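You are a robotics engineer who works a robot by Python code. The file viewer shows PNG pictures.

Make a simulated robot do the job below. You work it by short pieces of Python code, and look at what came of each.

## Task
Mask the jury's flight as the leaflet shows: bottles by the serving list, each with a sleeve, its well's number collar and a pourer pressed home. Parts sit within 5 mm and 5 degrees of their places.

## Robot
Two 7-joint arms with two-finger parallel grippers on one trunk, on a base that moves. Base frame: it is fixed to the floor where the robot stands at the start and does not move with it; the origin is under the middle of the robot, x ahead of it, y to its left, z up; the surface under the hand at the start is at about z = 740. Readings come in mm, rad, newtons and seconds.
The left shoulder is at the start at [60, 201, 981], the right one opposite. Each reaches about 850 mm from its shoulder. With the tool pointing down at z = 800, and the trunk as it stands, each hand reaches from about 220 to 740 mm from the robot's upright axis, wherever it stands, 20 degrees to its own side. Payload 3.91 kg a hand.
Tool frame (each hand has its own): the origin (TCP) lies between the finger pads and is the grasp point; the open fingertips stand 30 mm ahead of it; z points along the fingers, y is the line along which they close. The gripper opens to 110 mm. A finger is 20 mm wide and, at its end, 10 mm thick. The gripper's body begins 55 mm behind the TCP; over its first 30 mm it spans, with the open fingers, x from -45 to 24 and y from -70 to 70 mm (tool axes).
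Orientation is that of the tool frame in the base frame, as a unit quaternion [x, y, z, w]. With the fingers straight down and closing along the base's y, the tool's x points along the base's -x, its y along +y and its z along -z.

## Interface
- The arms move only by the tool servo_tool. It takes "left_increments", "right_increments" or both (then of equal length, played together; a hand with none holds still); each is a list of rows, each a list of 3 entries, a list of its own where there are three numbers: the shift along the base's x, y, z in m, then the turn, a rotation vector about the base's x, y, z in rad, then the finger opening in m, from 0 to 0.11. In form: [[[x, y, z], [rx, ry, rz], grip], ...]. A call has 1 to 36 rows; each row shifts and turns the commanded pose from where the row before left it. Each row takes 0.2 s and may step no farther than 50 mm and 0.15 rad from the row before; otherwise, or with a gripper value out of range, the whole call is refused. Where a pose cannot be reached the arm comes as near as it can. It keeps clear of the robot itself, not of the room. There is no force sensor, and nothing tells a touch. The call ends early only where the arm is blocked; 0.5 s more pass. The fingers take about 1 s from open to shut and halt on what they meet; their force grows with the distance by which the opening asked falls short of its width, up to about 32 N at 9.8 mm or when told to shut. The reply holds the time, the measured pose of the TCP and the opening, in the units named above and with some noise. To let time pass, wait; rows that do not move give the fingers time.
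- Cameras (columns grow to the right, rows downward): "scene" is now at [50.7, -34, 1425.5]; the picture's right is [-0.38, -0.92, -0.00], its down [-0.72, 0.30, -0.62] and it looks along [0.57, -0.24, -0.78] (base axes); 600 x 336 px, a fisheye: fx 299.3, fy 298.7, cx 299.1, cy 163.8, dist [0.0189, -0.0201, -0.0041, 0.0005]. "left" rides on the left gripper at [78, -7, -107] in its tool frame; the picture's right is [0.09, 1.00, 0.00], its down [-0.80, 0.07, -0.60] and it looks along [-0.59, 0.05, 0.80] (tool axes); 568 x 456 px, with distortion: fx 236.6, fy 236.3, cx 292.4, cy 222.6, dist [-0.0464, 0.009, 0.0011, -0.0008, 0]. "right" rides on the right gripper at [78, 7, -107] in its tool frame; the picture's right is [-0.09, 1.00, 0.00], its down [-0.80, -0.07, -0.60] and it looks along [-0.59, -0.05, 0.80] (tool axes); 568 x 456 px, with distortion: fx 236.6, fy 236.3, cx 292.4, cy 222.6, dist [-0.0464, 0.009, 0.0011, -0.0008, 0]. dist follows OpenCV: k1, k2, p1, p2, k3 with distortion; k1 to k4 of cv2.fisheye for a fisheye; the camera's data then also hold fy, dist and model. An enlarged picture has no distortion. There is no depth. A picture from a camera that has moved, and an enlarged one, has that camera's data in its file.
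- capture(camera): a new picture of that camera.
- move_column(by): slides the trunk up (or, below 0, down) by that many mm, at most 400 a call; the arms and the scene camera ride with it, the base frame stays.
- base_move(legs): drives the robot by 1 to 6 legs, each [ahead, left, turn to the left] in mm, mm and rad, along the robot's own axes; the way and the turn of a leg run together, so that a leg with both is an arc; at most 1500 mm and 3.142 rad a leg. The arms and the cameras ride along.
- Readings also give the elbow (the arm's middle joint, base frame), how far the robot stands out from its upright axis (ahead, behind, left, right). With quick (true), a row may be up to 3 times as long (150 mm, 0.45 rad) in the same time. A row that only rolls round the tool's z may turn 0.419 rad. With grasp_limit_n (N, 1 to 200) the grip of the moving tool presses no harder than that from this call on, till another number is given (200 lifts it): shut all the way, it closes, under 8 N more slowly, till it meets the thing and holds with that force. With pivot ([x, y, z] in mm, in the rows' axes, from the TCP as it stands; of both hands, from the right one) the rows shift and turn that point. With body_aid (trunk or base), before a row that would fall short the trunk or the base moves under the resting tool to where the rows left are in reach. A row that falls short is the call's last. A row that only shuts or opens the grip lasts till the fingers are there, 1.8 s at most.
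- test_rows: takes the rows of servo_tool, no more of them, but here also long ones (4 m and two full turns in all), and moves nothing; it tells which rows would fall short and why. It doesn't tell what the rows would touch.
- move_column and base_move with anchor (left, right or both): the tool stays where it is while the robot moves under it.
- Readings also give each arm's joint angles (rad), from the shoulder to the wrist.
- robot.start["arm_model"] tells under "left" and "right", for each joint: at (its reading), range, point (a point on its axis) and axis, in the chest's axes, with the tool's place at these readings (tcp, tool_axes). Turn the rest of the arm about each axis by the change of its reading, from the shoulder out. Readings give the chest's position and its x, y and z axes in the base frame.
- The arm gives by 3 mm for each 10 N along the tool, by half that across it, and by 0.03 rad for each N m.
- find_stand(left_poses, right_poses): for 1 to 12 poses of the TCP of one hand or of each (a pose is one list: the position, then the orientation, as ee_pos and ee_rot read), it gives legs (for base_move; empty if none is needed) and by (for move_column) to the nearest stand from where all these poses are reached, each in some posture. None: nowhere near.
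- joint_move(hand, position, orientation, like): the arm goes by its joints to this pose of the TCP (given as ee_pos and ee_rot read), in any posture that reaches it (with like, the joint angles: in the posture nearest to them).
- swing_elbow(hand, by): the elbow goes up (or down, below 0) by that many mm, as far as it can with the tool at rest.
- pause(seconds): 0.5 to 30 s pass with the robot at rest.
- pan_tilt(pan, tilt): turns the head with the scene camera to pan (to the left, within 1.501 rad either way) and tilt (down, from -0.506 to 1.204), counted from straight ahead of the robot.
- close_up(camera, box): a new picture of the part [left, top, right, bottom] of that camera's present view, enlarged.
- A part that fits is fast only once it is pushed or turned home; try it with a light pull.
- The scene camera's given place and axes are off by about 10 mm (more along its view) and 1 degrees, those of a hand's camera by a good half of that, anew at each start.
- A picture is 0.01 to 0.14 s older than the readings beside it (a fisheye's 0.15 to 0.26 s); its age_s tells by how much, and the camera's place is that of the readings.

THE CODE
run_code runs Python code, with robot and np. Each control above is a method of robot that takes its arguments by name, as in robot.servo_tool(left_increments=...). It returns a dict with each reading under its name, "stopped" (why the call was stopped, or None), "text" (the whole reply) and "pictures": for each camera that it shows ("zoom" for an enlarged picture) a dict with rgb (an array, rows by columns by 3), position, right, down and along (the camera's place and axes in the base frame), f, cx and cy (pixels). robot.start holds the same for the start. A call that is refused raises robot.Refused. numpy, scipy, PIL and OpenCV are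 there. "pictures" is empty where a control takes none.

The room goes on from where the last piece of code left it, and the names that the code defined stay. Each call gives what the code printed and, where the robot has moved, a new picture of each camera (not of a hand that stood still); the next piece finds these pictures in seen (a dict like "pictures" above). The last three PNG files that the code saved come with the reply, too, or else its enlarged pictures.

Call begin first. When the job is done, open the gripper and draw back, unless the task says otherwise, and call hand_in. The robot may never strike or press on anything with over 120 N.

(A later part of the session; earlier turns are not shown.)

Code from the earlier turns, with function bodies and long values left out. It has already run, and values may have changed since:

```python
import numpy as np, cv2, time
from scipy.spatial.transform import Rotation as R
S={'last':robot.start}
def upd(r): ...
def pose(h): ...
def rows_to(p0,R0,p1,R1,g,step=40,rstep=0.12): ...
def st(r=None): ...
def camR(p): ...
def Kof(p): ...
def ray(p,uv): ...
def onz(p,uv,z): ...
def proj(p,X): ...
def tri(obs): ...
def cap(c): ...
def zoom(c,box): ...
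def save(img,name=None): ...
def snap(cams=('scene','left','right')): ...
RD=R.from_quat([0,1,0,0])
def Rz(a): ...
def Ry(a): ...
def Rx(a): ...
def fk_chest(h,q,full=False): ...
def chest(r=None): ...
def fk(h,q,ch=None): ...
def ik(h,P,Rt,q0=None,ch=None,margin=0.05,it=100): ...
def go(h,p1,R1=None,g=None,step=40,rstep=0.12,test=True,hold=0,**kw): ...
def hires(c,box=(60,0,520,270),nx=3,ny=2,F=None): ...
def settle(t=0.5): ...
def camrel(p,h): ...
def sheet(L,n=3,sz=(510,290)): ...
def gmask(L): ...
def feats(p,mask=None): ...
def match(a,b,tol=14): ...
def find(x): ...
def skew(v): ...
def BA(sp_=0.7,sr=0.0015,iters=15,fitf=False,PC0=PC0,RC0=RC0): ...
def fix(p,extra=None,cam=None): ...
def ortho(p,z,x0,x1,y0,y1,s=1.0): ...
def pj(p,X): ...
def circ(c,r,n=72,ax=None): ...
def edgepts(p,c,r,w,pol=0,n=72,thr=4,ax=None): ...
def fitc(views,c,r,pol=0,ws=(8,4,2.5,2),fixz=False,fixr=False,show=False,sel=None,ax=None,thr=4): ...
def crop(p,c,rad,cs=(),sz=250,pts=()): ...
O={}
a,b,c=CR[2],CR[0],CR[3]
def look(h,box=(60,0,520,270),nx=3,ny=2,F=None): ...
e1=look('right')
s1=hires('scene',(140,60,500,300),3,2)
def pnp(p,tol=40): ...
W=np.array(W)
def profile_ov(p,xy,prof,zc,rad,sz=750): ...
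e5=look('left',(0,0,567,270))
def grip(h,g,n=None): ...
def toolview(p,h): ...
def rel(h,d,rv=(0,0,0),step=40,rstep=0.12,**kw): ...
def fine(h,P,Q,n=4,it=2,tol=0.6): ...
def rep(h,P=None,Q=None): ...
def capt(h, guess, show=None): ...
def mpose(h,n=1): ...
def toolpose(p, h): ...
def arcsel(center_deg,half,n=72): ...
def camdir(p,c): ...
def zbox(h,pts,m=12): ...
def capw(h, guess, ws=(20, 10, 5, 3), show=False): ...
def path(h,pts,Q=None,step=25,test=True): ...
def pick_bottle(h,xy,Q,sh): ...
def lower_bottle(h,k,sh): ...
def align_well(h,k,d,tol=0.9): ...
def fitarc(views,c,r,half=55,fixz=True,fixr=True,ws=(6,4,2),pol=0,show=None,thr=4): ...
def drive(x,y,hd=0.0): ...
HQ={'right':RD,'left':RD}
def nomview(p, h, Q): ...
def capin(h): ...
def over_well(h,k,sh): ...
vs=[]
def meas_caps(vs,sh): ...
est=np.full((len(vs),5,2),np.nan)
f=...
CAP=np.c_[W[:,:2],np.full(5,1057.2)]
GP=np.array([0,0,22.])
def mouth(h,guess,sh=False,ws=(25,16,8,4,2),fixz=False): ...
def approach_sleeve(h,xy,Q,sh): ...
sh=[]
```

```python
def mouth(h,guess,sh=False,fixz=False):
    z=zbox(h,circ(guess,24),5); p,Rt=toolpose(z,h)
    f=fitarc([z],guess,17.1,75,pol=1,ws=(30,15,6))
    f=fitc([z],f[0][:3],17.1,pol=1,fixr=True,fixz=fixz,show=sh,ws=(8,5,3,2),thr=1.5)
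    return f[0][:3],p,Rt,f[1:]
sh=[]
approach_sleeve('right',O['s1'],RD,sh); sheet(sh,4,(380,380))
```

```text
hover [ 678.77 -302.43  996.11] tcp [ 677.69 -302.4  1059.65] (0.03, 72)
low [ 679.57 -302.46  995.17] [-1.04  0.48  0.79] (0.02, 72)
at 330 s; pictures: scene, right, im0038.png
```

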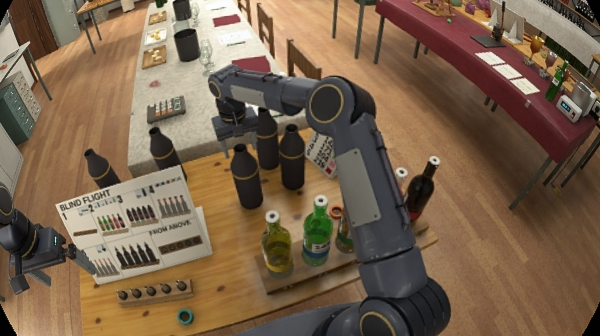

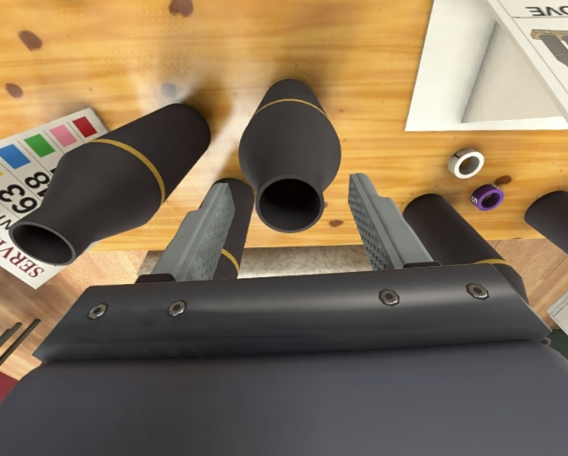

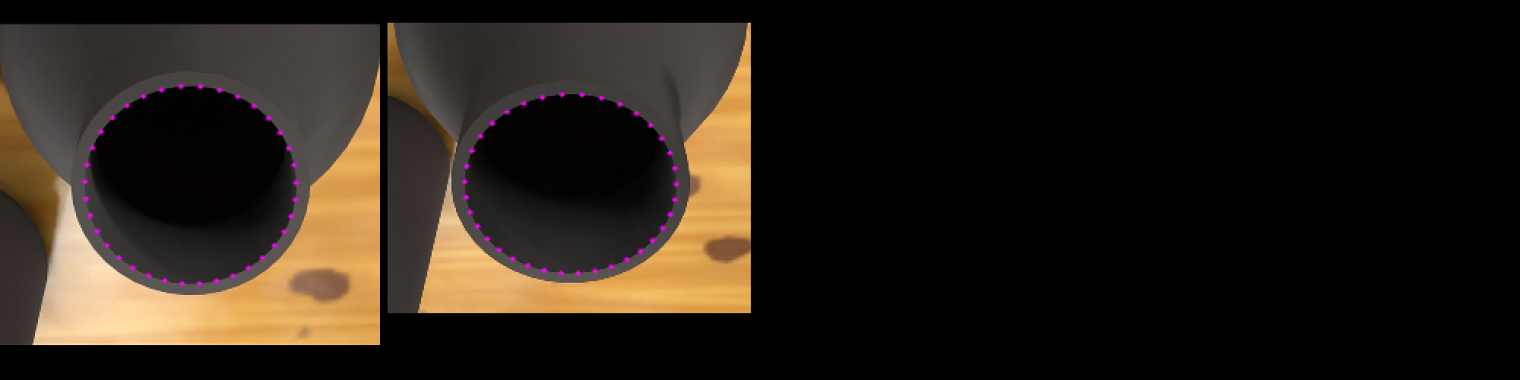

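```python
def sleeve_in(h,sh):
    Q=HQ[h]; top=Q.apply(GP)+[0,0,8.3]
    z1=nomview(fix(zoom(h,[245,160,345,250]),cam=h),h,Q)
    f=fitarc([z1],top,17.1,75,pol=1,ws=(30,15,6)); f=fitc([z1],f[0][:3],17.1,pol=1,fixr=True,ws=(8,5,3,2),thr=1.5); t=f[0][:3]
    pts=np.vstack([circ(t-[0,0,254],45),circ(t-[0,0,84],45)]); nv=nomview(fix(cap(h),cam=h),h,Q); uv=pj(nv,pts); lo=np.maximum(uv.min(0)-5,0); hi=uv.max(0)+5
    z2=nomview(fix(zoom(h,[*lo,hi[0],min(hi[1],lo[1]+0.8*(hi[0]-lo[0]))]),cam=h),h,Q)
    g=fitarc([z2],t-[0,0,80.6],41.75,55,pol=1,ws=(14,8,3,2))
    pb=t+(g[0][:3]-t)*254.3/80.6
    b_=fitarc([z2],pb,41.2,45,pol=0,ws=(8,4,2))
    print('top',t,f[1:],'ring',g[0][:3],g[1:],'bottom pred',pb,'seen',b_[0][:3],b_[1:])
    sh.append(crop(z2,t-[0,0,170],75,[(g[0][:3],41.75),(b_[0][:3],41.2)],380))
    return t,b_[0][:3]
def close_sleeve(h,sh):
    grip(h,0.046); grip(h,0.0,n=20); settle(); rep(h); assert 35<S['last'][h+'_width']<42
    rel(h,[0,0,8],step=4); rel(h,[0,0,22],step=11); settle(); return sleeve_in(h,sh)
sh=[]; sleeve_in('right',sh); t_,b_=close_sleeve('right',sh); sheet(sh,4,(380,380))
```

```text
top [ -0.98   0.49 -13.08] (0.22, 72) ring [ -0.39   0.35 -93.68] (0.38, 31) bottom pred [   0.9     0.06 -267.38] seen [  -0.93    0.4  -267.38] (0.22, 36)
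right [ 679.6 -301.2 1008.7] w 38.3  q [-0.05  1.12  0.38  0.87 -0.7   1.34  0.46]
top [ -0.69   0.37 -12.38] (0.23, 68) ring [  0.11   0.44 -92.98] (0.39, 28) bottom pred [   1.84    0.59 -266.68] seen [   0.      0.7  -266.68] (0.24, 36)
at 334 s; pictures: scene, right, im0039.png
```

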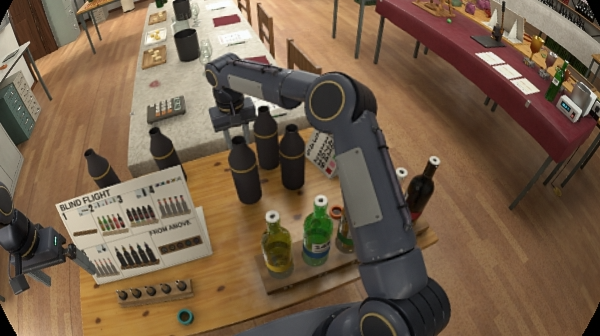

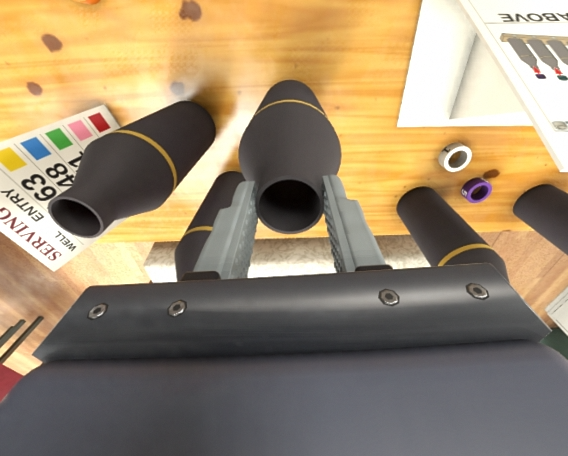

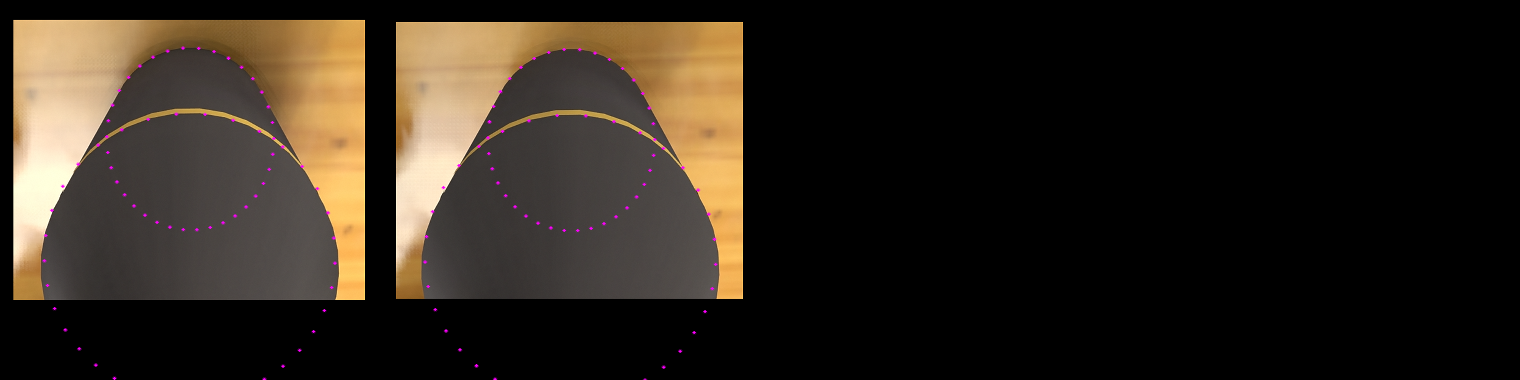

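```python
def over_bottle(h,k,t,b,sh,scene=True):
    p0,Q0=pose(h); Rn0=(Q0*HQ[h].inv()); bot0=p0+Rn0.apply(b)
    band=np.r_[CAP[k][:2],827.7]
    p_=fix(cap(h),cam=h); uv=pj(p_,np.vstack([circ(bot0,45),circ(W[k],45)])); lo=np.maximum(uv.min(0)-6,0); hi=uv.max(0)+6
    z=fix(zoom(h,[*lo,hi[0],min(hi[1],lo[1]+0.8*(hi[0]-lo[0]))]),cam=h); p,Rt=toolpose(z,h); Rn=Rt@HQ[h].inv().as_matrix()
    bot=p+Rn@b; top=p+Rn@t
    fb=fitarc([z],bot,41.2,45,pol=0,ws=(8,4,2))
    f2=fitarc([z],band,37.15,38,ws=(10,6,3,2))
    f1=fitarc([z],W[k],38.2,38,pol=1,ws=(8,4,2),thr=2)
    print('tcp',p,'top-bot',top[:2]-bot[:2],'bot',bot,'seen-pred',fb[0][:2]-bot[:2],'band-CAP',f2[0][:2]-CAP[k][:2],f2[1:],'well-W',f1[0][:2]-W[k][:2],f1[1:],'=> band',f2[0][:2]-bot[:2],'map',CAP[k][:2]-bot[:2])
    sh.append(crop(z,bot+[-15,0,0],55,[(f2[0][:3],37.15),(bot,41.2)],500))
    if scene:
        zs=zbox('scene',np.vstack([circ(bot+[0,0,40],55),circ(bot-[0,0,70],55)]),4); sh.append(crop(zs,bot-[0,0,15],80,[(bot,41.2),(CAP[k],14.3)],500))
    return f2[0][:2]-bot[:2],CAP[k][:2]-bot[:2],top[:2]-bot[:2]
k=2
path('right',[[560,-330,1100],[540,-400,1345],[*(CAP[k][:2]-b_[:2]),1345]],RD,step=25); settle(1); rep('right')
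sh=[]; d=over_bottle('right',k,t_,b_,sh); sheet(sh,3,(500,500))
```

```text
right [ 390.6 -514.3 1346. ] w 38.3  q [ 0.27 -0.04  0.37  1.33 -0.35  1.86  0.  ]
tcp [ 388.79 -514.56 1346.36] top-bot [-1.24 -0.27] bot [ 389.36 -513.93 1079.68] seen-pred [-0.04 -0.07] band-CAP [ 0.73 -0.5 ] (0.32, 26) well-W [-1.71  0.48] (0.23, 30) => band [3.67 0.53] map [2.94 1.03]
at 341 s; pictures: scene, right, im0040.png
```

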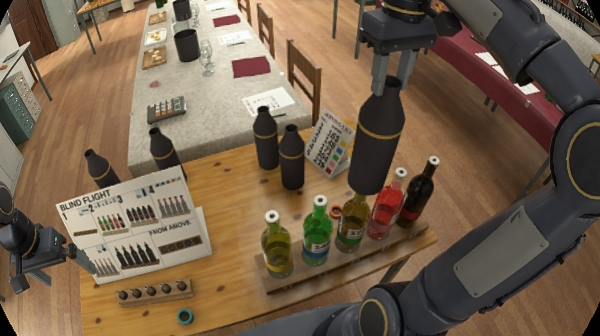

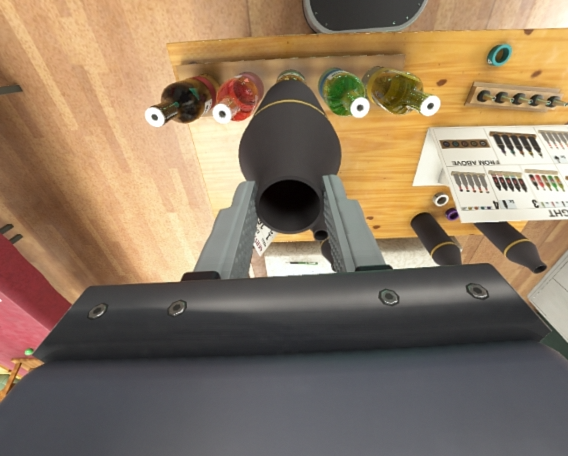

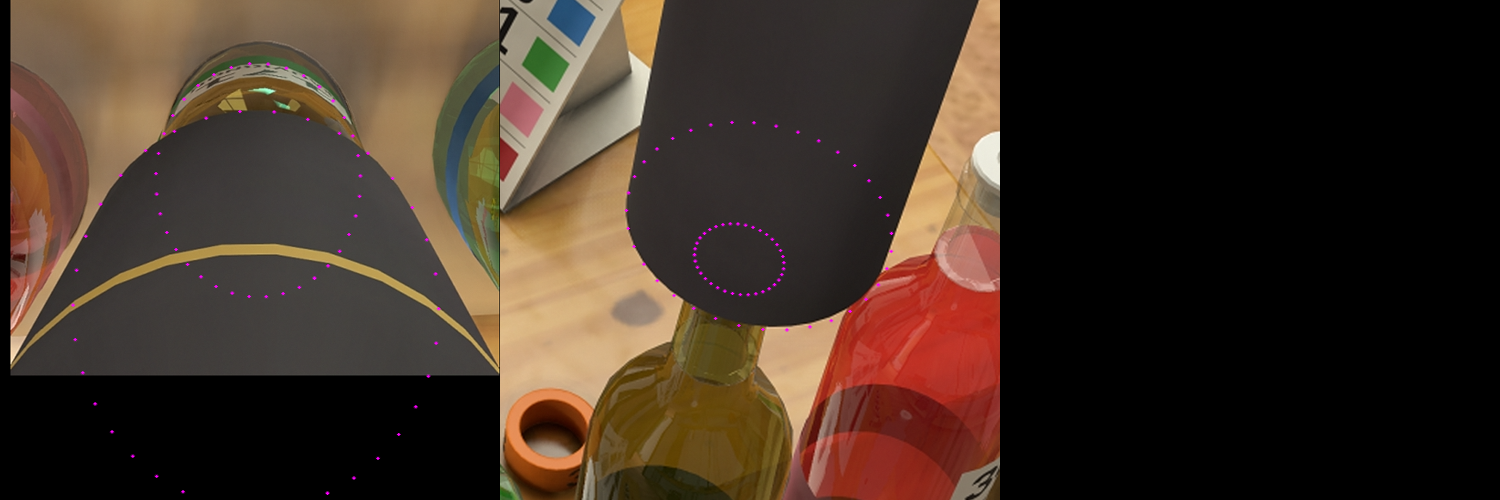

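```python
def over_bottle(h,k,t,b,sh,scene=True):
    p0,Q0=pose(h); Rn0=(Q0*HQ[h].inv()); bot0=p0+Rn0.apply(b)
    p_=fix(cap(h),cam=h); uv=pj(p_,np.vstack([circ(bot0,45),circ(W[k],45)])); lo=np.maximum(uv.min(0)-6,0); hi=uv.max(0)+6
    z=fix(zoom(h,[*lo,hi[0],min(hi[1],lo[1]+0.8*(hi[0]-lo[0]))]),cam=h); p,Rt=toolpose(z,h); Rn=Rt@HQ[h].inv().as_matrix()
    bot=p+Rn@b; top=p+Rn@t
    fb=fitarc([z],bot,41.2,45,pol=0,ws=(5,3,2))
    f1=fitarc([z],W[k],38.2,38,pol=1,ws=(12,6,3,2),thr=2)
    d=CAP[k][:2]-bot[:2]+f1[0][:2]-W[k][:2]
    print('tcp',p,'top-bot',top[:2]-bot[:2],'botz %.1f'%bot[2],'seen-pred',fb[0][:2]-bot[:2],'well-W',f1[0][:2]-W[k][:2],f1[1:],'=> move',d)
    sh.append(crop(z,bot+[-15,0,0],55,[(f1[0][:3],38.2),(bot,41.2)],380))
    if scene:
        zs=zbox('scene',np.vstack([circ(bot+[0,0,40],55),circ(bot-[0,0,70],55)]),4); sh.append(crop(zs,bot-[0,0,15],80,[(bot,41.2)],380))
    return d,top[:2]-bot[:2],bot
def align_sleeve(h,k,t,b,sh,tol=1.0,n=6):
    for i in range(n):
        d,tb,bot=over_bottle(h,k,t,b,sh,scene=False)
        if np.linalg.norm(d)<tol and np.linalg.norm(tb)<1.6: return True
        assert np.abs(d).max()<8
        rv=np.array([tb[1],-tb[0],0])/254*0.8 if np.linalg.norm(tb)>0.9 else np.zeros(3)
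        dd=np.r_[d,0]*0.7-np.cross(rv,b)
        rel(h,[dd[0],dd[1],0],rv); settle()
    return False
sh=[]
rel('right',[1.2,1.5,-100],step=12); settle()
ok=align_sleeve('right',k,t_,b_,sh); print(ok); over_bottle('right',k,t_,b_,sh); sheet(sh[-4:],4,(380,380))
```

```text
tcp [ 391.99 -512.69 1248.03] top-bot [-1.75 -0.06] botz 981.3 seen-pred [-0.03 -0.01] well-W [0.42 0.6 ] (0.22, 31) => move [-0.39 -0.02]
tcp [ 393.64 -513.08 1245.75] top-bot [-1.17 -0.08] botz 979.1 seen-pred [-0.03 -0.12] well-W [-0.98 -0.4 ] (0.22, 30) => move [-2.82 -0.66]
tcp [ 392.83 -512.05 1247.26] top-bot [ 1.   -0.88] botz 980.6 seen-pred [-0.03 -0.05] well-W [-0.63  0.74] (0.23, 31) => move [ 0.61 -1.39]
tcp [ 392.21 -511.34 1248.08] top-bot [-0.11  1.89] botz 981.4 seen-pred [ 0.01 -0.08] well-W [-0.73  1.89] (0.24, 30) => move [-0.02  1.96]
tcp [ 392.36 -512.02 1247.64] top-bot [-0.5  -0.27] botz 981.0 seen-pred [ 0.01 -0.06] well-W [-1.13  1.23] (0.24, 31) => move [-0.99 -0.29]
tcp [ 390.72 -512.28 1247.19] top-bot [-0.6   0.27] botz 980.5 seen-pred [ 0.   -0.11] well-W [-1.68 -0.27] (0.18, 29) => move [-0.01 -0.96]
True
tcp [ 390.72 -512.28 1247.19] top-bot [-0.6   0.27] botz 980.5 seen-pred [ 0.  -0.1] well-W [-1.67 -0.28] (0.22, 29) => move [ 0.   -0.98]
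at 349 s; pictures: scene, right, im0041.png
```

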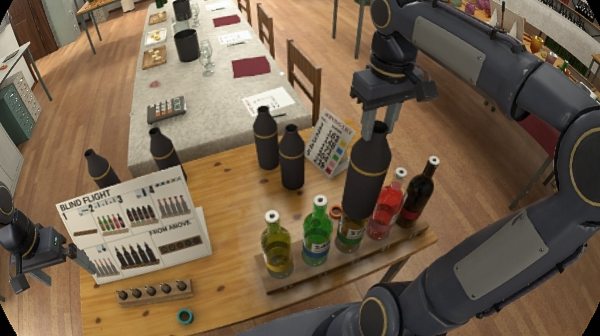

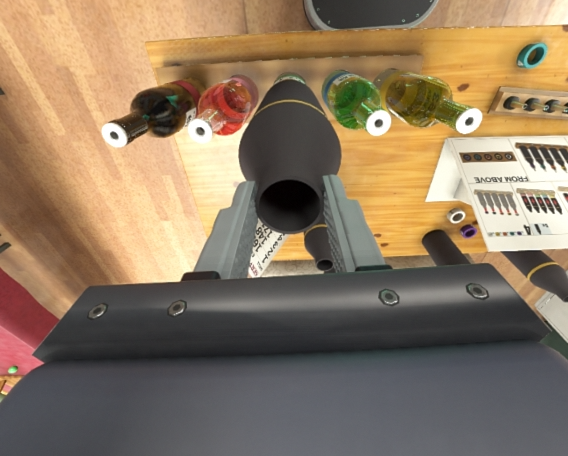

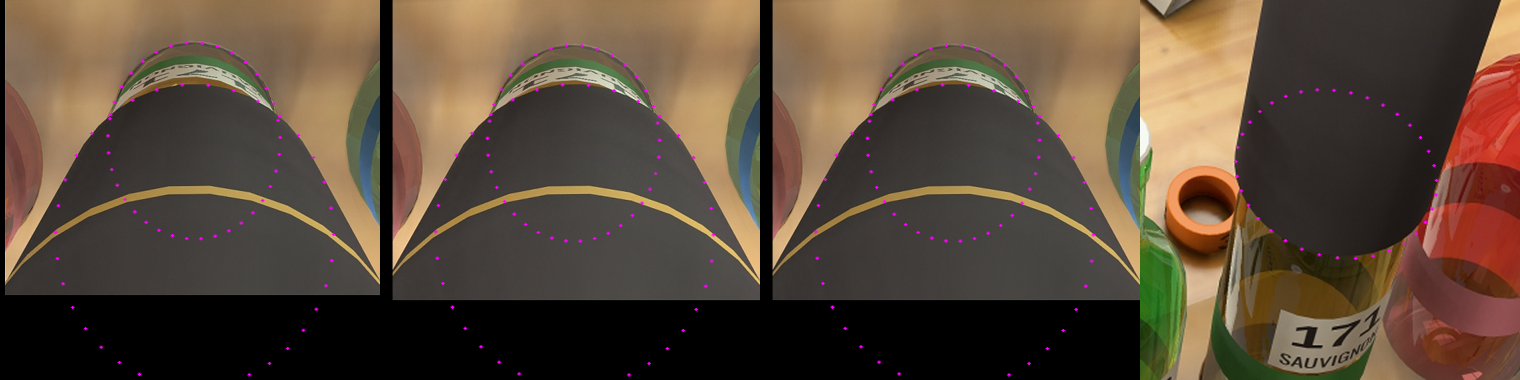

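```python
def slide_sleeve(h,k,t,b,sh,levels=(945,915,840,815,790)):
    for zb in levels:
        p,_=pose(h); dz=zb-(p[2]+b[2])
        rel(h,[0,0,dz],step=5 if abs(dz)<50 else 10); settle(); rep(h)
        if zb>830:
            t2,b2=sleeve_in(h,sh)
            if abs(t2[2]-t[2])>1.5 or np.abs(b2-b)[:2].max()>5: print('SLIP',t2-t,b2-b); return False
        else:
            z1=nomview(fix(zoom(h,[245,160,345,250]),cam=h),h,HQ[h]); sh.append(crop(z1,t,32,[(t,19.45)],380))
            f=fitc([z1],t,19.45,pol=0,fixr=True,ws=(8,5,3,2),thr=1.5); print('top',f)
            if abs(f[0][2]-t[2])>2.0: print('SLIP?'); return False
    return True
sh=[]; print(slide_sleeve('right',k,t_,b_,sh)); sheet(sh,4,(380,380))
```

```text
right [ 393.6 -511.5 1211.3] w 38.3  q [ 0.32 -0.06  0.27  1.76 -0.34  1.42  0.  ]
top [ -0.66   0.36 -12.39] (0.03, 67) ring [  0.12   0.41 -92.99] (0.49, 29) bottom pred [   1.79    0.5  -266.69] seen [  -0.02    0.6  -266.69] (0.24, 35)
right [ 392.6 -512.2 1181. ] w 38.3  q [ 0.33 -0.04  0.26  1.84 -0.35  1.33  0.01]
top [ -0.65   0.36 -12.41] (0.02, 72) ring [  0.12   0.4  -93.01] (0.54, 29) bottom pred [   1.79    0.48 -266.71] seen [  -0.03    0.62 -266.71] (0.21, 36)
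right [ 392.1 -511.6 1107.4] w 38.3  q [ 0.36  0.04  0.21  1.99 -0.41  1.09  0.04]
top [ -0.67   0.37 -12.39] (0.21, 65) ring [  0.12   0.41 -92.99] (0.38, 28) bottom pred [   1.82    0.5  -266.69] seen [  -0.04    0.67 -266.69] (0.24, 33)
right [ 391.5 -512.9 1083.4] w 38.3  q [ 0.37  0.09  0.2   2.03 -0.43  1.    0.06]
top (array([ -0.17,   0.33, -13.19,  19.45]), 0.21, 60)
right [ 392.1 -512.3 1053.7] w 38.3  q [ 0.38  0.14  0.18  2.07 -0.47  0.91  0.09]
top (array([ -0.18,   0.32, -13.15,  19.45]), 0.22, 44)
True
at 360 s; pictures: scene, right, im0042.png
```

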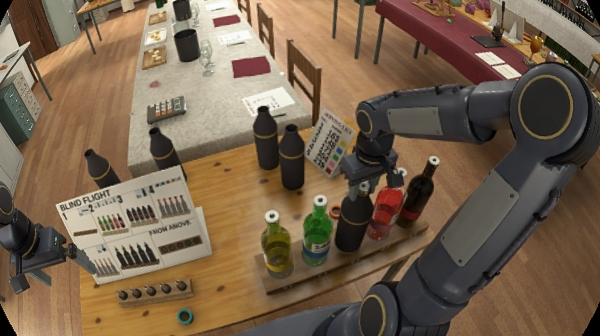

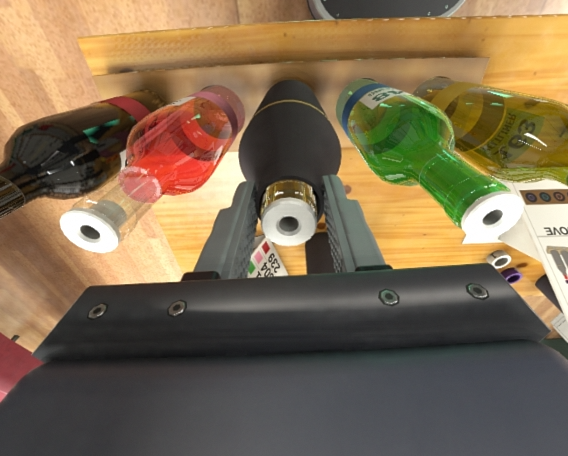

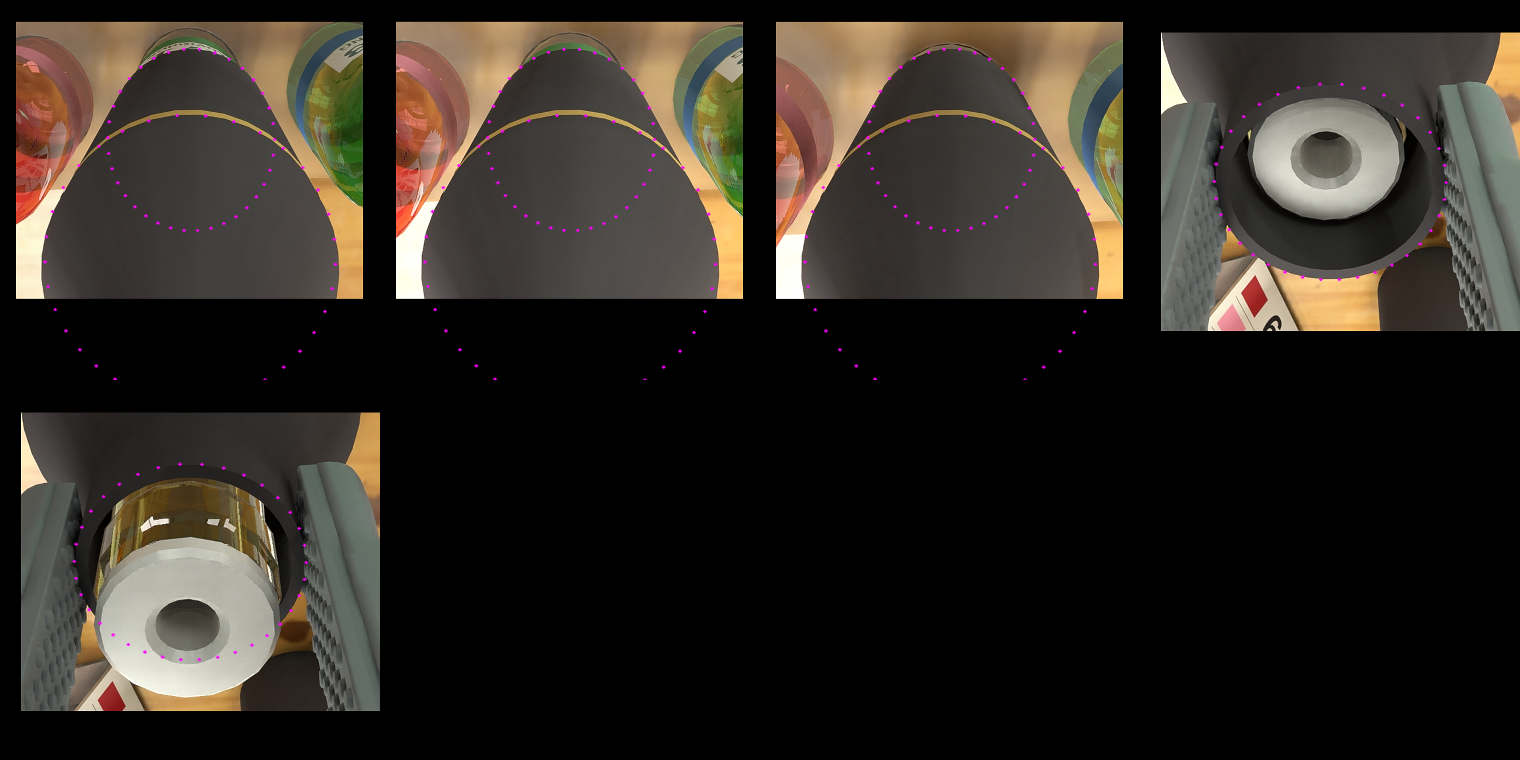

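```python
def release_sleeve(h,k,t,b,sh):
    p,_=pose(h); rel(h,[0,0,774.3-(p[2]+b[2])],step=3); settle(); rep(h)
    z1=nomview(fix(zoom(h,[245,160,345,250]),cam=h),h,HQ[h]); sh.append(crop(z1,t,32,[(t,19.45)],380))
    grip(h,0.046); grip(h,0.07); settle(); rel(h,[0,0,80],step=20); settle()
    z=zbox(h,np.vstack([circ(CAP[k],24),circ(CAP[k]-[0,0,30],24)]),4)
    f=fitc([z],CAP[k],4.9,pol=1,fixr=True,fixz=True,ws=(25,12,5,3)); print('cap',f)
    sh.append(crop(z,CAP[k]-[0,0,15],35,[(f[0][:3],4.9),(np.r_[f[0][:2],1028.5],19.45)],380))
    zs=zbox('scene',np.vstack([circ(CAP[k],55),circ(W[k],55)]),4); sh.append(crop(zs,CAP[k]-[0,0,130],150,[(W[k],41.2)],380)); sh.append(crop(zs,W[k],70,[(W[k],41.2)],380))
sh=[]; release_sleeve('right',k,t_,b_,sh); sheet(sh,4,(380,380))
```

```text
right [ 392.7 -512.1 1043. ] w 38.3  q [ 0.47  0.17  0.27  2.09 -0.51  0.88  0.12]
cap (array([ 391.57, -512.88, 1057.2 ,    4.9 ]), 0.25, 72)
at 366 s; pictures: scene, right, im0043.png
```

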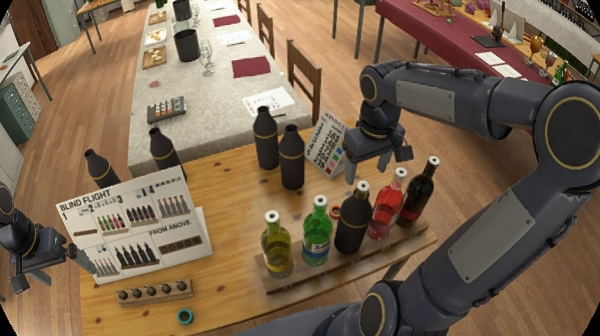

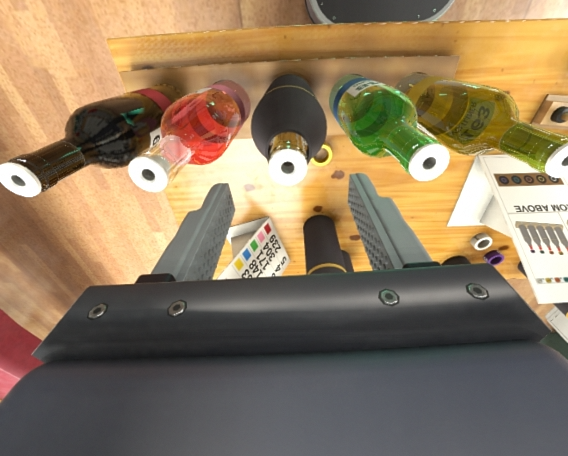

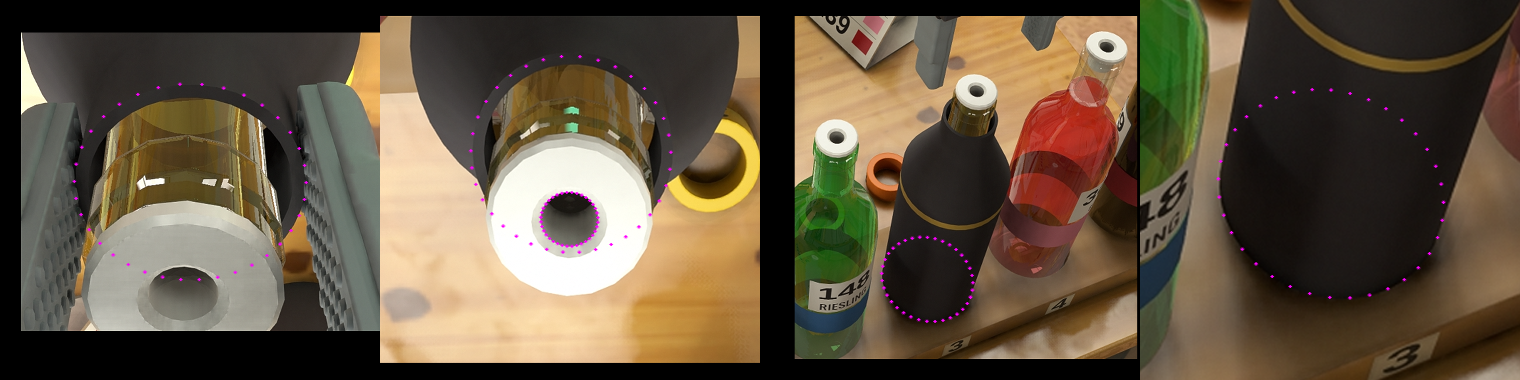

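```python
def align_sleeve(h,k,t,b,sh,tol=1.1,n=7):
    for i in range(n):
        d,tb,bot=over_bottle(h,k,t,b,sh,scene=False)
        if np.linalg.norm(d)<tol and np.linalg.norm(tb)<2.0: return True
        assert np.abs(d).max()<8
        rv=np.array([tb[1],-tb[0],0])/254*0.7 if np.linalg.norm(tb)>1.7 else np.zeros(3)
        dd=np.r_[d,0]*0.7-np.cross(rv,b)
        rel(h,[dd[0],dd[1],0],rv); settle()
    return False
def sleeve_onto(h,k,t,b,sh):
    d,tb,bot=over_bottle(h,k,t,b,sh); assert np.abs(d).max()<8
    rel(h,[d[0],d[1],982-bot[2]],step=12); settle()
    if not align_sleeve(h,k,t,b,sh): print('not aligned'); return
    if slide_sleeve(h,k,t,b,sh,levels=(935,840,812,790)): release_sleeve(h,k,t,b,sh)
sh=[]; O['s2']=np.array([697.2,-464,994.3])
path('right',[[560,-470,1135],[*O['s2'][:2],1060]],RD); settle()
approach_sleeve('right',O['s2'],RD,sh); t_,b_=close_sleeve('right',sh)
k=3
path('right',[[565,-480,1100],[540,-560,1345],[*(CAP[k][:2]-b_[:2]),1345]],RD,step=25); settle(1); rep('right')
sleeve_onto('right',k,t_,b_,sh); sheet(sh[:5]+sh[-7:],4,(380,380))
```

```text
hover [ 696.06 -463.3   996.1 ] tcp [ 693.43 -463.55 1063.33] (0.21, 72)
low [ 696.36 -463.17  994.77] [-3.37  1.96  2.13] (0.05, 72)
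low [ 695.91 -463.2   995.42] [-0.    0.4   0.49] (0.01, 72)
right [ 695.4 -464.  1008.3] w 38.2  q [ 0.16  1.06  0.28  0.79 -0.61  1.35  0.12]
top [ -0.01   0.38 -13.24] (0.03, 69) ring [  0.85   0.13 -93.84] (0.3, 27) bottom pred [   2.71   -0.42 -267.54] seen [   0.91    0.08 -267.54] (0.24, 36)
right [ 385.2 -617.6 1342.2] w 38.1  q [ 0.49  0.    0.26  1.19 -0.35  1.85 -0.34]
tcp [ 384.19 -618.19 1343.08] top-bot [-2.21 -0.27] botz 1075.5 seen-pred [-0.07 -0.02] well-W [-0.52 -0.39] (0.22, 30) => move [ 1.59 -1.41]
tcp [ 388.36 -619.09 1250.57] top-bot [-1.92 -0.98] botz 983.0 seen-pred [-0.08 -0.07] well-W [0.62 2.3 ] (0.22, 31) => move [-1.13  1.42]
tcp [ 387.82 -617.58 1249.65] top-bot [-1.8  -0.42] botz 982.1 seen-pred [-0.05 -0.03] well-W [-1.04  1.47] (0.24, 31) => move [-2.12 -0.32]
tcp [ 389.68 -618.91 1250.58] top-bot [1.14 0.59] botz 983.0 seen-pred [0.   0.03] well-W [ 1.07 -0.52] (0.24, 30) => move [1.22 0.08]
tcp [ 390.   -618.39 1249.74] top-bot [1.57 0.48] botz 982.2 seen-pred [-0.05  0.02] well-W [-0.69  0.4 ] (0.03, 30) => move [-0.41  0.36]
right [ 390.4 -618.  1203.4] w 38.1  q [ 0.55 -0.01  0.17  1.62 -0.33  1.41 -0.34]
top [  0.01   0.38 -13.24] (0.02, 70) ring [  0.86   0.29 -93.84] (0.44, 30) bottom pred [   2.69    0.08 -267.54] seen [   0.89    0.06 -267.54] (0.19, 33)
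right [ 390.3 -618.7 1107.7] w 38.1  q [ 0.58  0.09  0.12  1.82 -0.37  1.11 -0.31]
top [ -0.07   0.39 -13.14] (0.22, 65) ring [  1.03   0.12 -93.74] (0.33, 28) bottom pred [   3.39   -0.47 -267.44] seen [   1.54    0.02 -267.44] (0.15, 33)
right [ 387.8 -618.4 1079.1] w 38.1  q [ 0.59  0.13  0.1   1.87 -0.39  1.02 -0.3 ]
top (array([  0.43,   0.35, -13.95,  19.45]), 0.24, 63)
right [ 388.  -617.5 1057.2] w 38.1  q [ 0.59  0.16  0.09  1.9  -0.4   0.95 -0.29]
top (array([  0.48,   0.35, -14.08,  19.45]), 0.22, 44)
right [ 388.1 -619.5 1042. ] w 38.1  q [ 0.6   0.19  0.08  1.91 -0.41  0.91 -0.28]
cap (array([ 388.45, -617.4 , 1057.2 ,    4.9 ]), 0.24, 72)
at 405 s; pictures: scene, right, im0044.png
```

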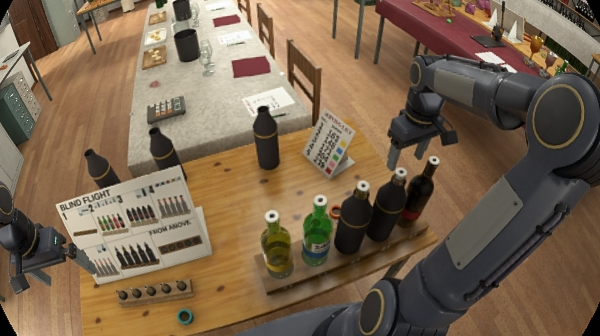

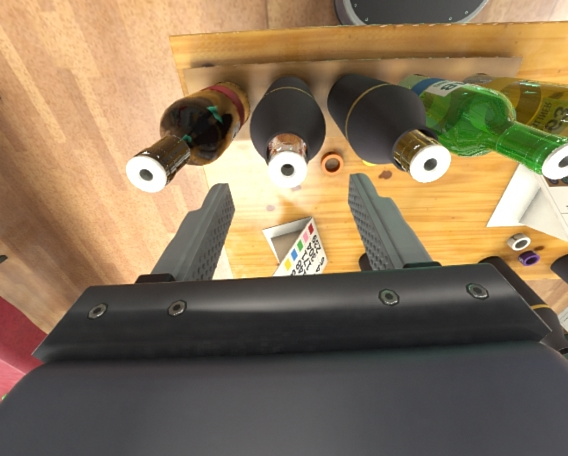

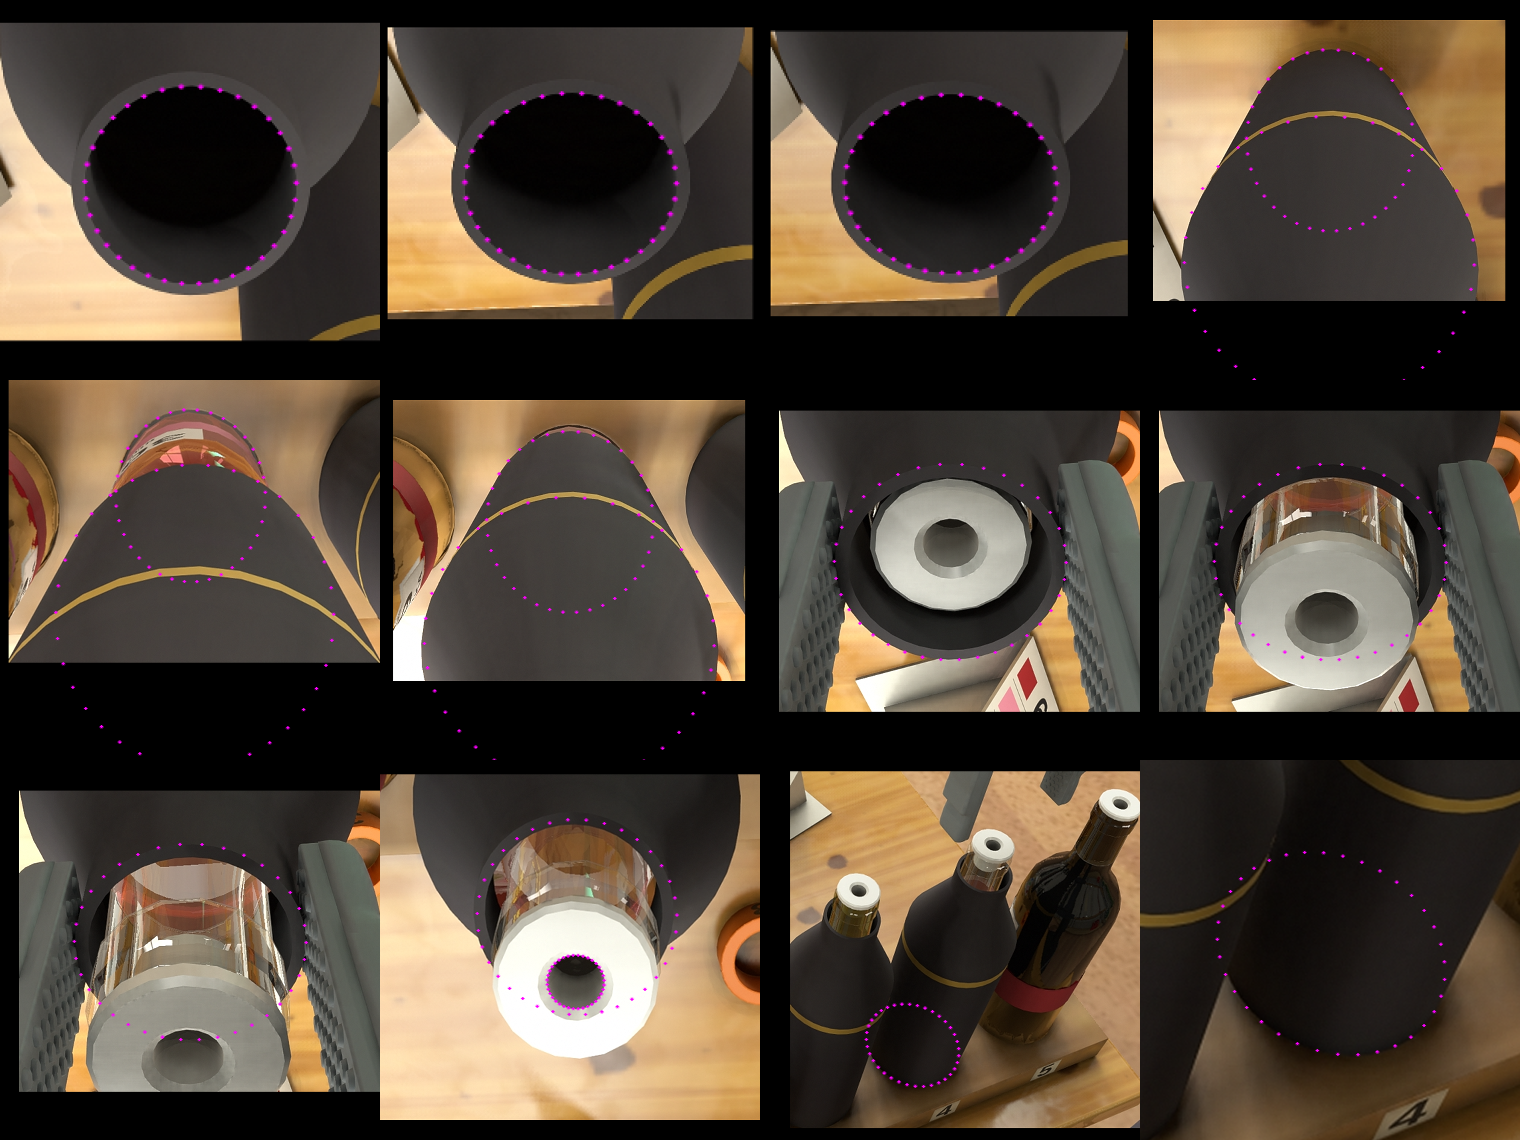

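```python
path('right',[[420,-560,1150]],RD); drive(125,-205)
Q=Ry(-7)*RD; HQ['right']=Q
sh=[]; O['s3']=np.array([817.8,-415.8,994.3]); off=Q.apply(GP)
path('right',[[700,-430,1120],[O['s3'][0]-8,O['s3'][1],1058]],Q); settle()
approach_sleeve('right',O['s3'],Q,sh); t_,b_=close_sleeve('right',sh)
k=4
path('right',[[600,-440,1120],[550,-560,1345],[*(CAP[k][:2]-b_[:2]),1345]],Q,step=28); settle(1); rep('right')
sleeve_onto('right',k,t_,b_,sh); sheet(sh[:5]+sh[-7:],4,(380,380))
```

```text
base [123.8, -206.9, -0.009] [123.0, -206.2, 1143.3] None []
hover [ 816.06 -415.27  995.9 ] tcp [ 806.85 -413.63 1057.35] (0.2, 72)
low [ 815.72 -415.56  995.77] [-3.28 -0.09  0.83] (0.24, 72)
low [ 815.63 -416.46  994.59] [-1.35 -0.62 -0.33] (0.03, 72)
low [ 815.13 -416.33  996.88] [0.31 0.35 0.62] (0.12, 72)
right [ 813.5 -416.9 1007.3] w 38.0  q [ 0.04  1.12  0.23  0.71 -0.6   1.25  0.18]
top [  3.45   0.34 -12.99] (0.24, 69) ring [  3.92   0.57 -93.59] (0.41, 31) bottom pred [   4.92    1.07 -267.29] seen [   3.52    1.47 -267.29] (0.24, 36)
right [ 379.1 -724.9 1344. ] w 38.0  q [ 0.56 -0.11 -0.15  1.16 -0.2   1.76 -0.8 ]
tcp [ 378.37 -725.35 1345.61] top-bot [ 0.52 -0.62] botz 1078.3 seen-pred [-0.08 -0.01] well-W [0.56 0.13] (0.48, 29) => move [ 2.99 -0.06]
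tcp [ 382.38 -727.71 1249.03] top-bot [ 0.47 -0.72] botz 981.7 seen-pred [-0.11  0.01] well-W [ 1.02 -0.04] (0.26, 29) => move [-0.61  2.02]
tcp [ 381.21 -725.62 1249.06] top-bot [ 0.95 -0.57] botz 981.8 seen-pred [-0.07  0.02] well-W [-0.44  0.5 ] (0.47, 30) => move [-0.4   0.62]
right [ 381.6 -724.8 1201.3] w 38.0  q [ 0.59 -0.12 -0.24  1.62 -0.18  1.29 -0.84]
top [  3.49   0.34 -13.01] (0.23, 72) ring [  3.92   0.53 -93.61] (0.34, 31) bottom pred [   4.85    0.95 -267.31] seen [   3.4     1.44 -267.31] (0.23, 35)
right [ 383.7 -725.2 1107.7] w 38.0  q [ 0.62 -0.02 -0.3   1.81 -0.14  1.   -0.9 ]
top [  3.67   0.33 -13.19] (0.27, 72) ring [  3.69   0.6  -93.79] (0.38, 31) bottom pred [   3.73    1.18 -267.49] seen [   2.35    1.56 -267.49] (0.25, 36)
right [ 382.7 -726.5 1079.4] w 38.0  q [ 0.64  0.03 -0.32  1.85 -0.11  0.9  -0.93]
top (array([  4.4 ,   0.28, -14.1 ,  19.45]), 0.45, 70)
right [ 381.9 -726.2 1058.1] w 38.0  q [ 0.65  0.07 -0.33  1.89 -0.09  0.84 -0.95]
top (array([  4.3 ,   0.29, -13.92,  19.45]), 0.45, 52)
right [ 380.3 -724.4 1041.7] w 38.0  q [ 0.66  0.1  -0.34  1.91 -0.07  0.78 -0.98]
cap (array([ 383.89, -724.66, 1057.2 ,    4.9 ]), 0.49, 72)
at 447 s; pictures: scene, right, left, im0045.png
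```

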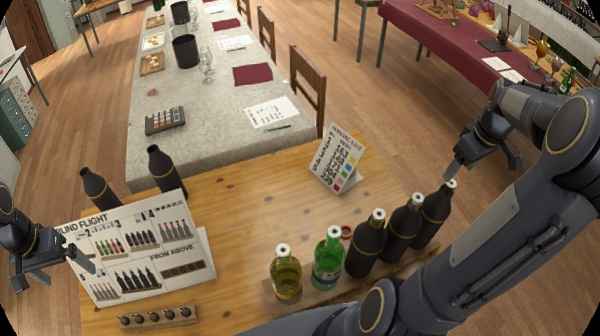

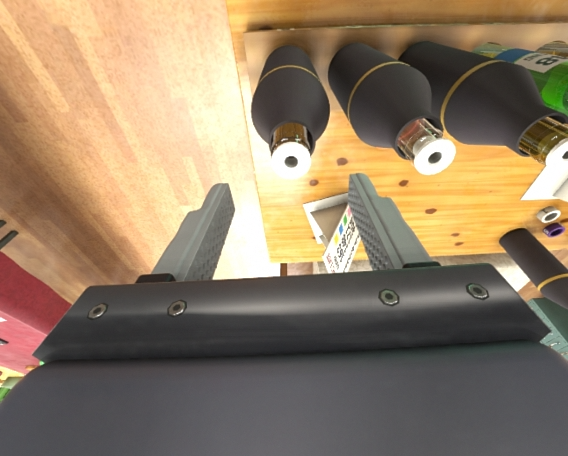

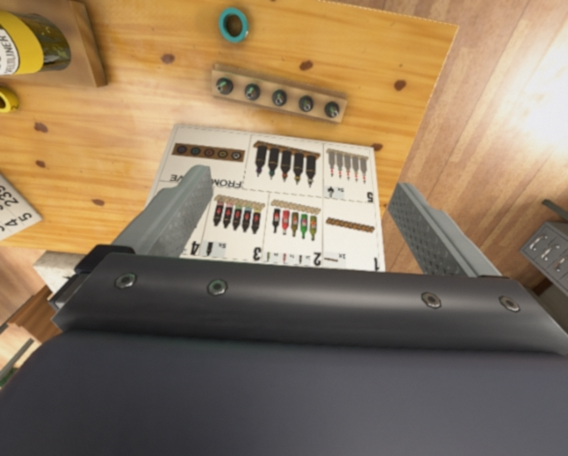

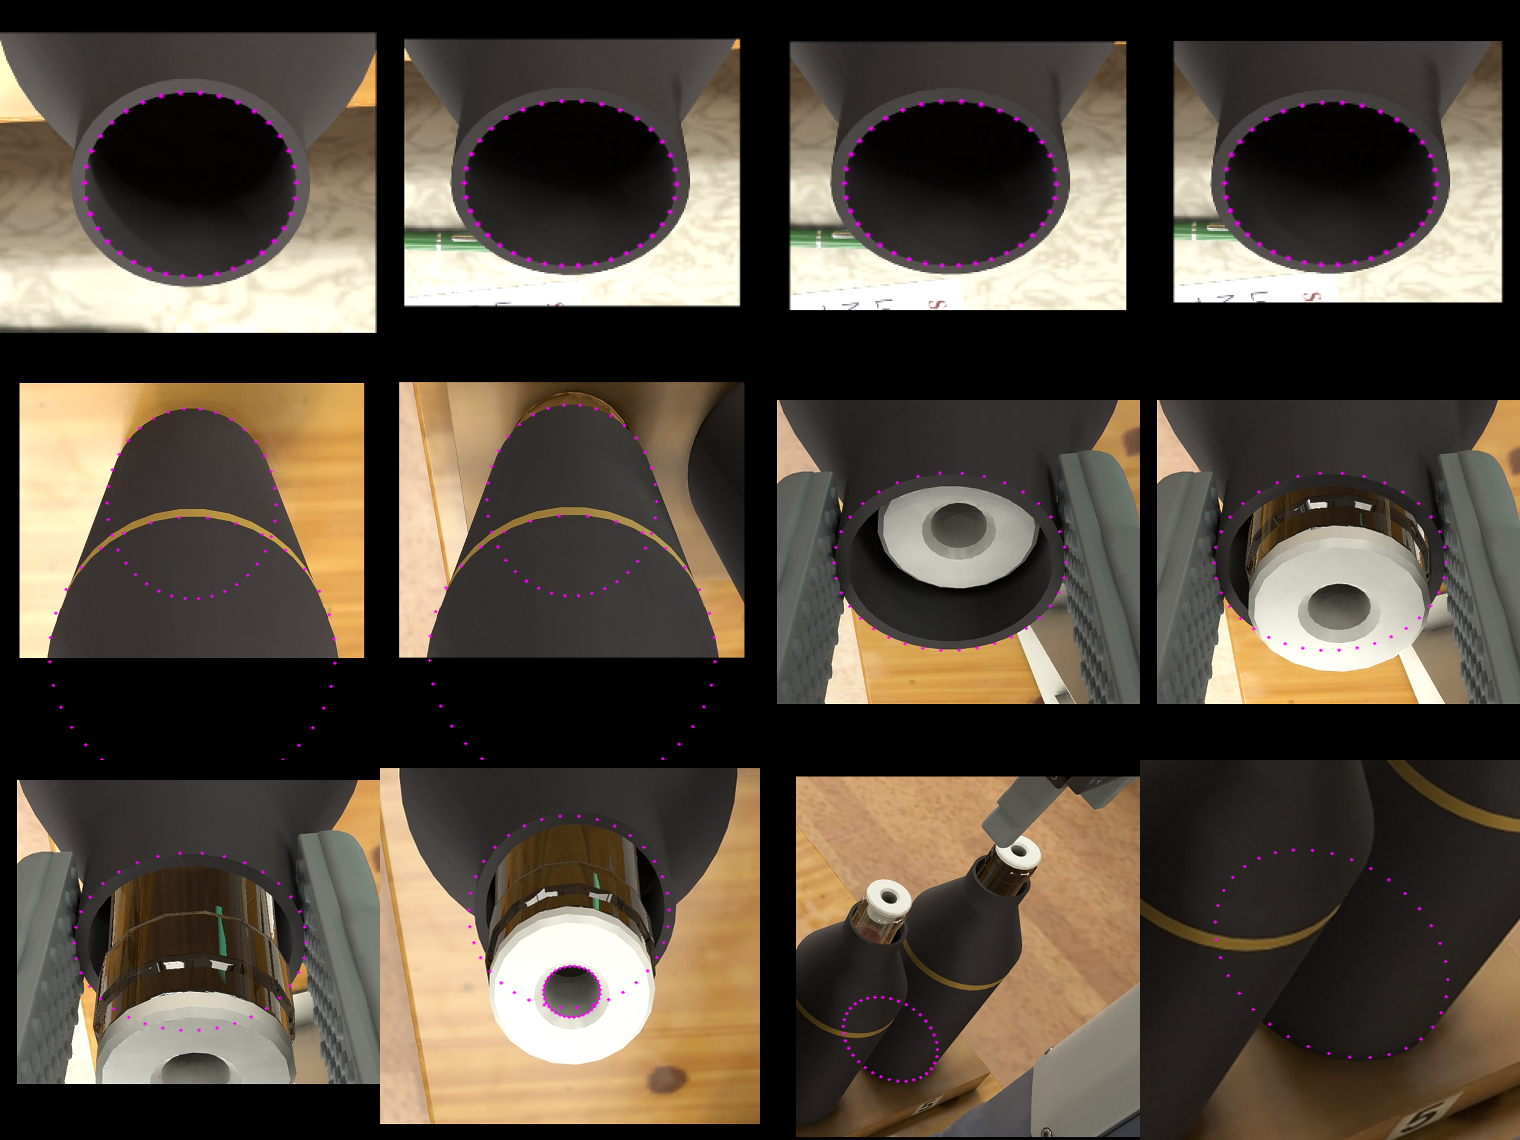

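```python
path('right',[[420,-620,1180]],RD); HQ['right']=RD
drive(-50,-100); drive(-50,100)
print('leg',onz(e5,(938,172),0),onz(e5,(1312,240),0))
st()
Qs=Rx(-35)*Rz(-90)*RD
p0,R0=pose('left')
t=robot.test_rows(left_increments=rows_to(p0,R0,[220,560,950],Qs,0.11))['text']; print(t)
```

```text
base [-54.9, -100.2, 0.01] [-57.9, -100.9, 1142.5] None []
base [-51.3, 97.6, -0.005] [-51.2, 97.3, 1142.3] None []
leg [367.3  356.97   0.  ] [911.3 327.8   0. ]
left [280.1, 426.3, 1150.9] z [ 0.  0. -1.] y [0.01 1.   0.  ] w 109.4 q [0.044, -0.073, -0.119, 1.946, -0.382, 1.23, -0.044] el [-14.8, 412.1, 1460.4]
right [247.4, -316.6, 1180.6] z [-0.   -0.01 -1.  ] y [ 0.    1.   -0.01] w 70.3 q [0.424, -0.134, -0.016, 1.819, -0.333, 1.314, -0.38] el [-34.7, -198.7, 1465.9]
base [-51.3, 97.6, -0.005] chest [-51.2, 97.3, 1142.3] t 452.3 stopped None
every row is in reach
at 452 s; pictures: scene, right, left
```

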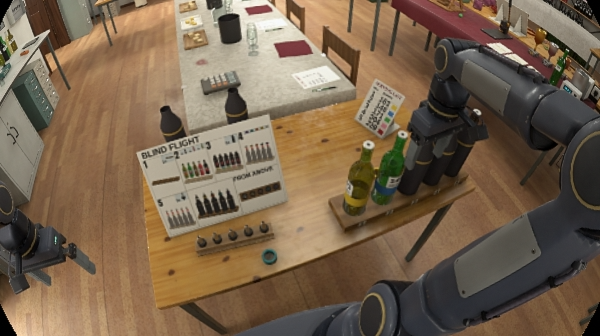

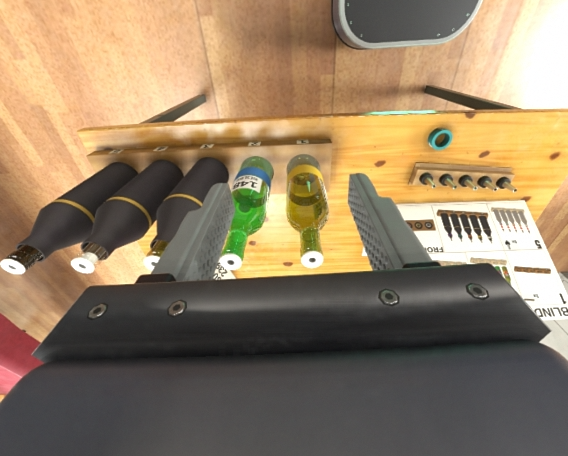

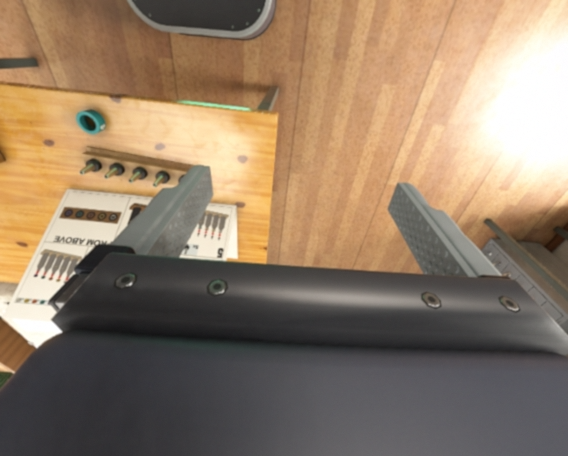

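```python
path('left',[([200,560,1000],Qs)],step=30); settle(); st()
v=look('left',(0,0,567,270)); im=v['rgb'].copy(); bx,by,_=S['last']['robot x, y, heading']
for x_ in (0,50,100,150,200):
    for z_ in range(750,1200,50):
        q=pj(v,[bx+x_,by,z_])[0]; cv2.circle(im,tuple(int(t) for t in q),3,(0,255,0),-1); cv2.putText(im,f'{x_},{z_}',(int(q[0])+3,int(q[1])),0,0.35,(255,255,0),1)
save(im)
```

```text
left [200.5, 559.4, 1000.1] z [ 0.   -0.57 -0.82] y [ 1.  0. -0.] w 109.4 q [0.663, 0.433, -0.539, 1.717, 0.33, 1.314, -2.878] el [120.1, 483.8, 1400.6]
right [247.5, -316.7, 1180.5] z [-0.   -0.01 -1.  ] y [ 0.    1.   -0.01] w 70.3 q [0.426, -0.134, -0.016, 1.819, -0.333, 1.314, -0.38] el [-34.7, -198.7, 1465.9]
base [-51.3, 97.4, -0.005] chest [-51.1, 97.4, 1142.3] t 457.1 stopped None
at 457 s; pictures: scene, left, im0046.png
```

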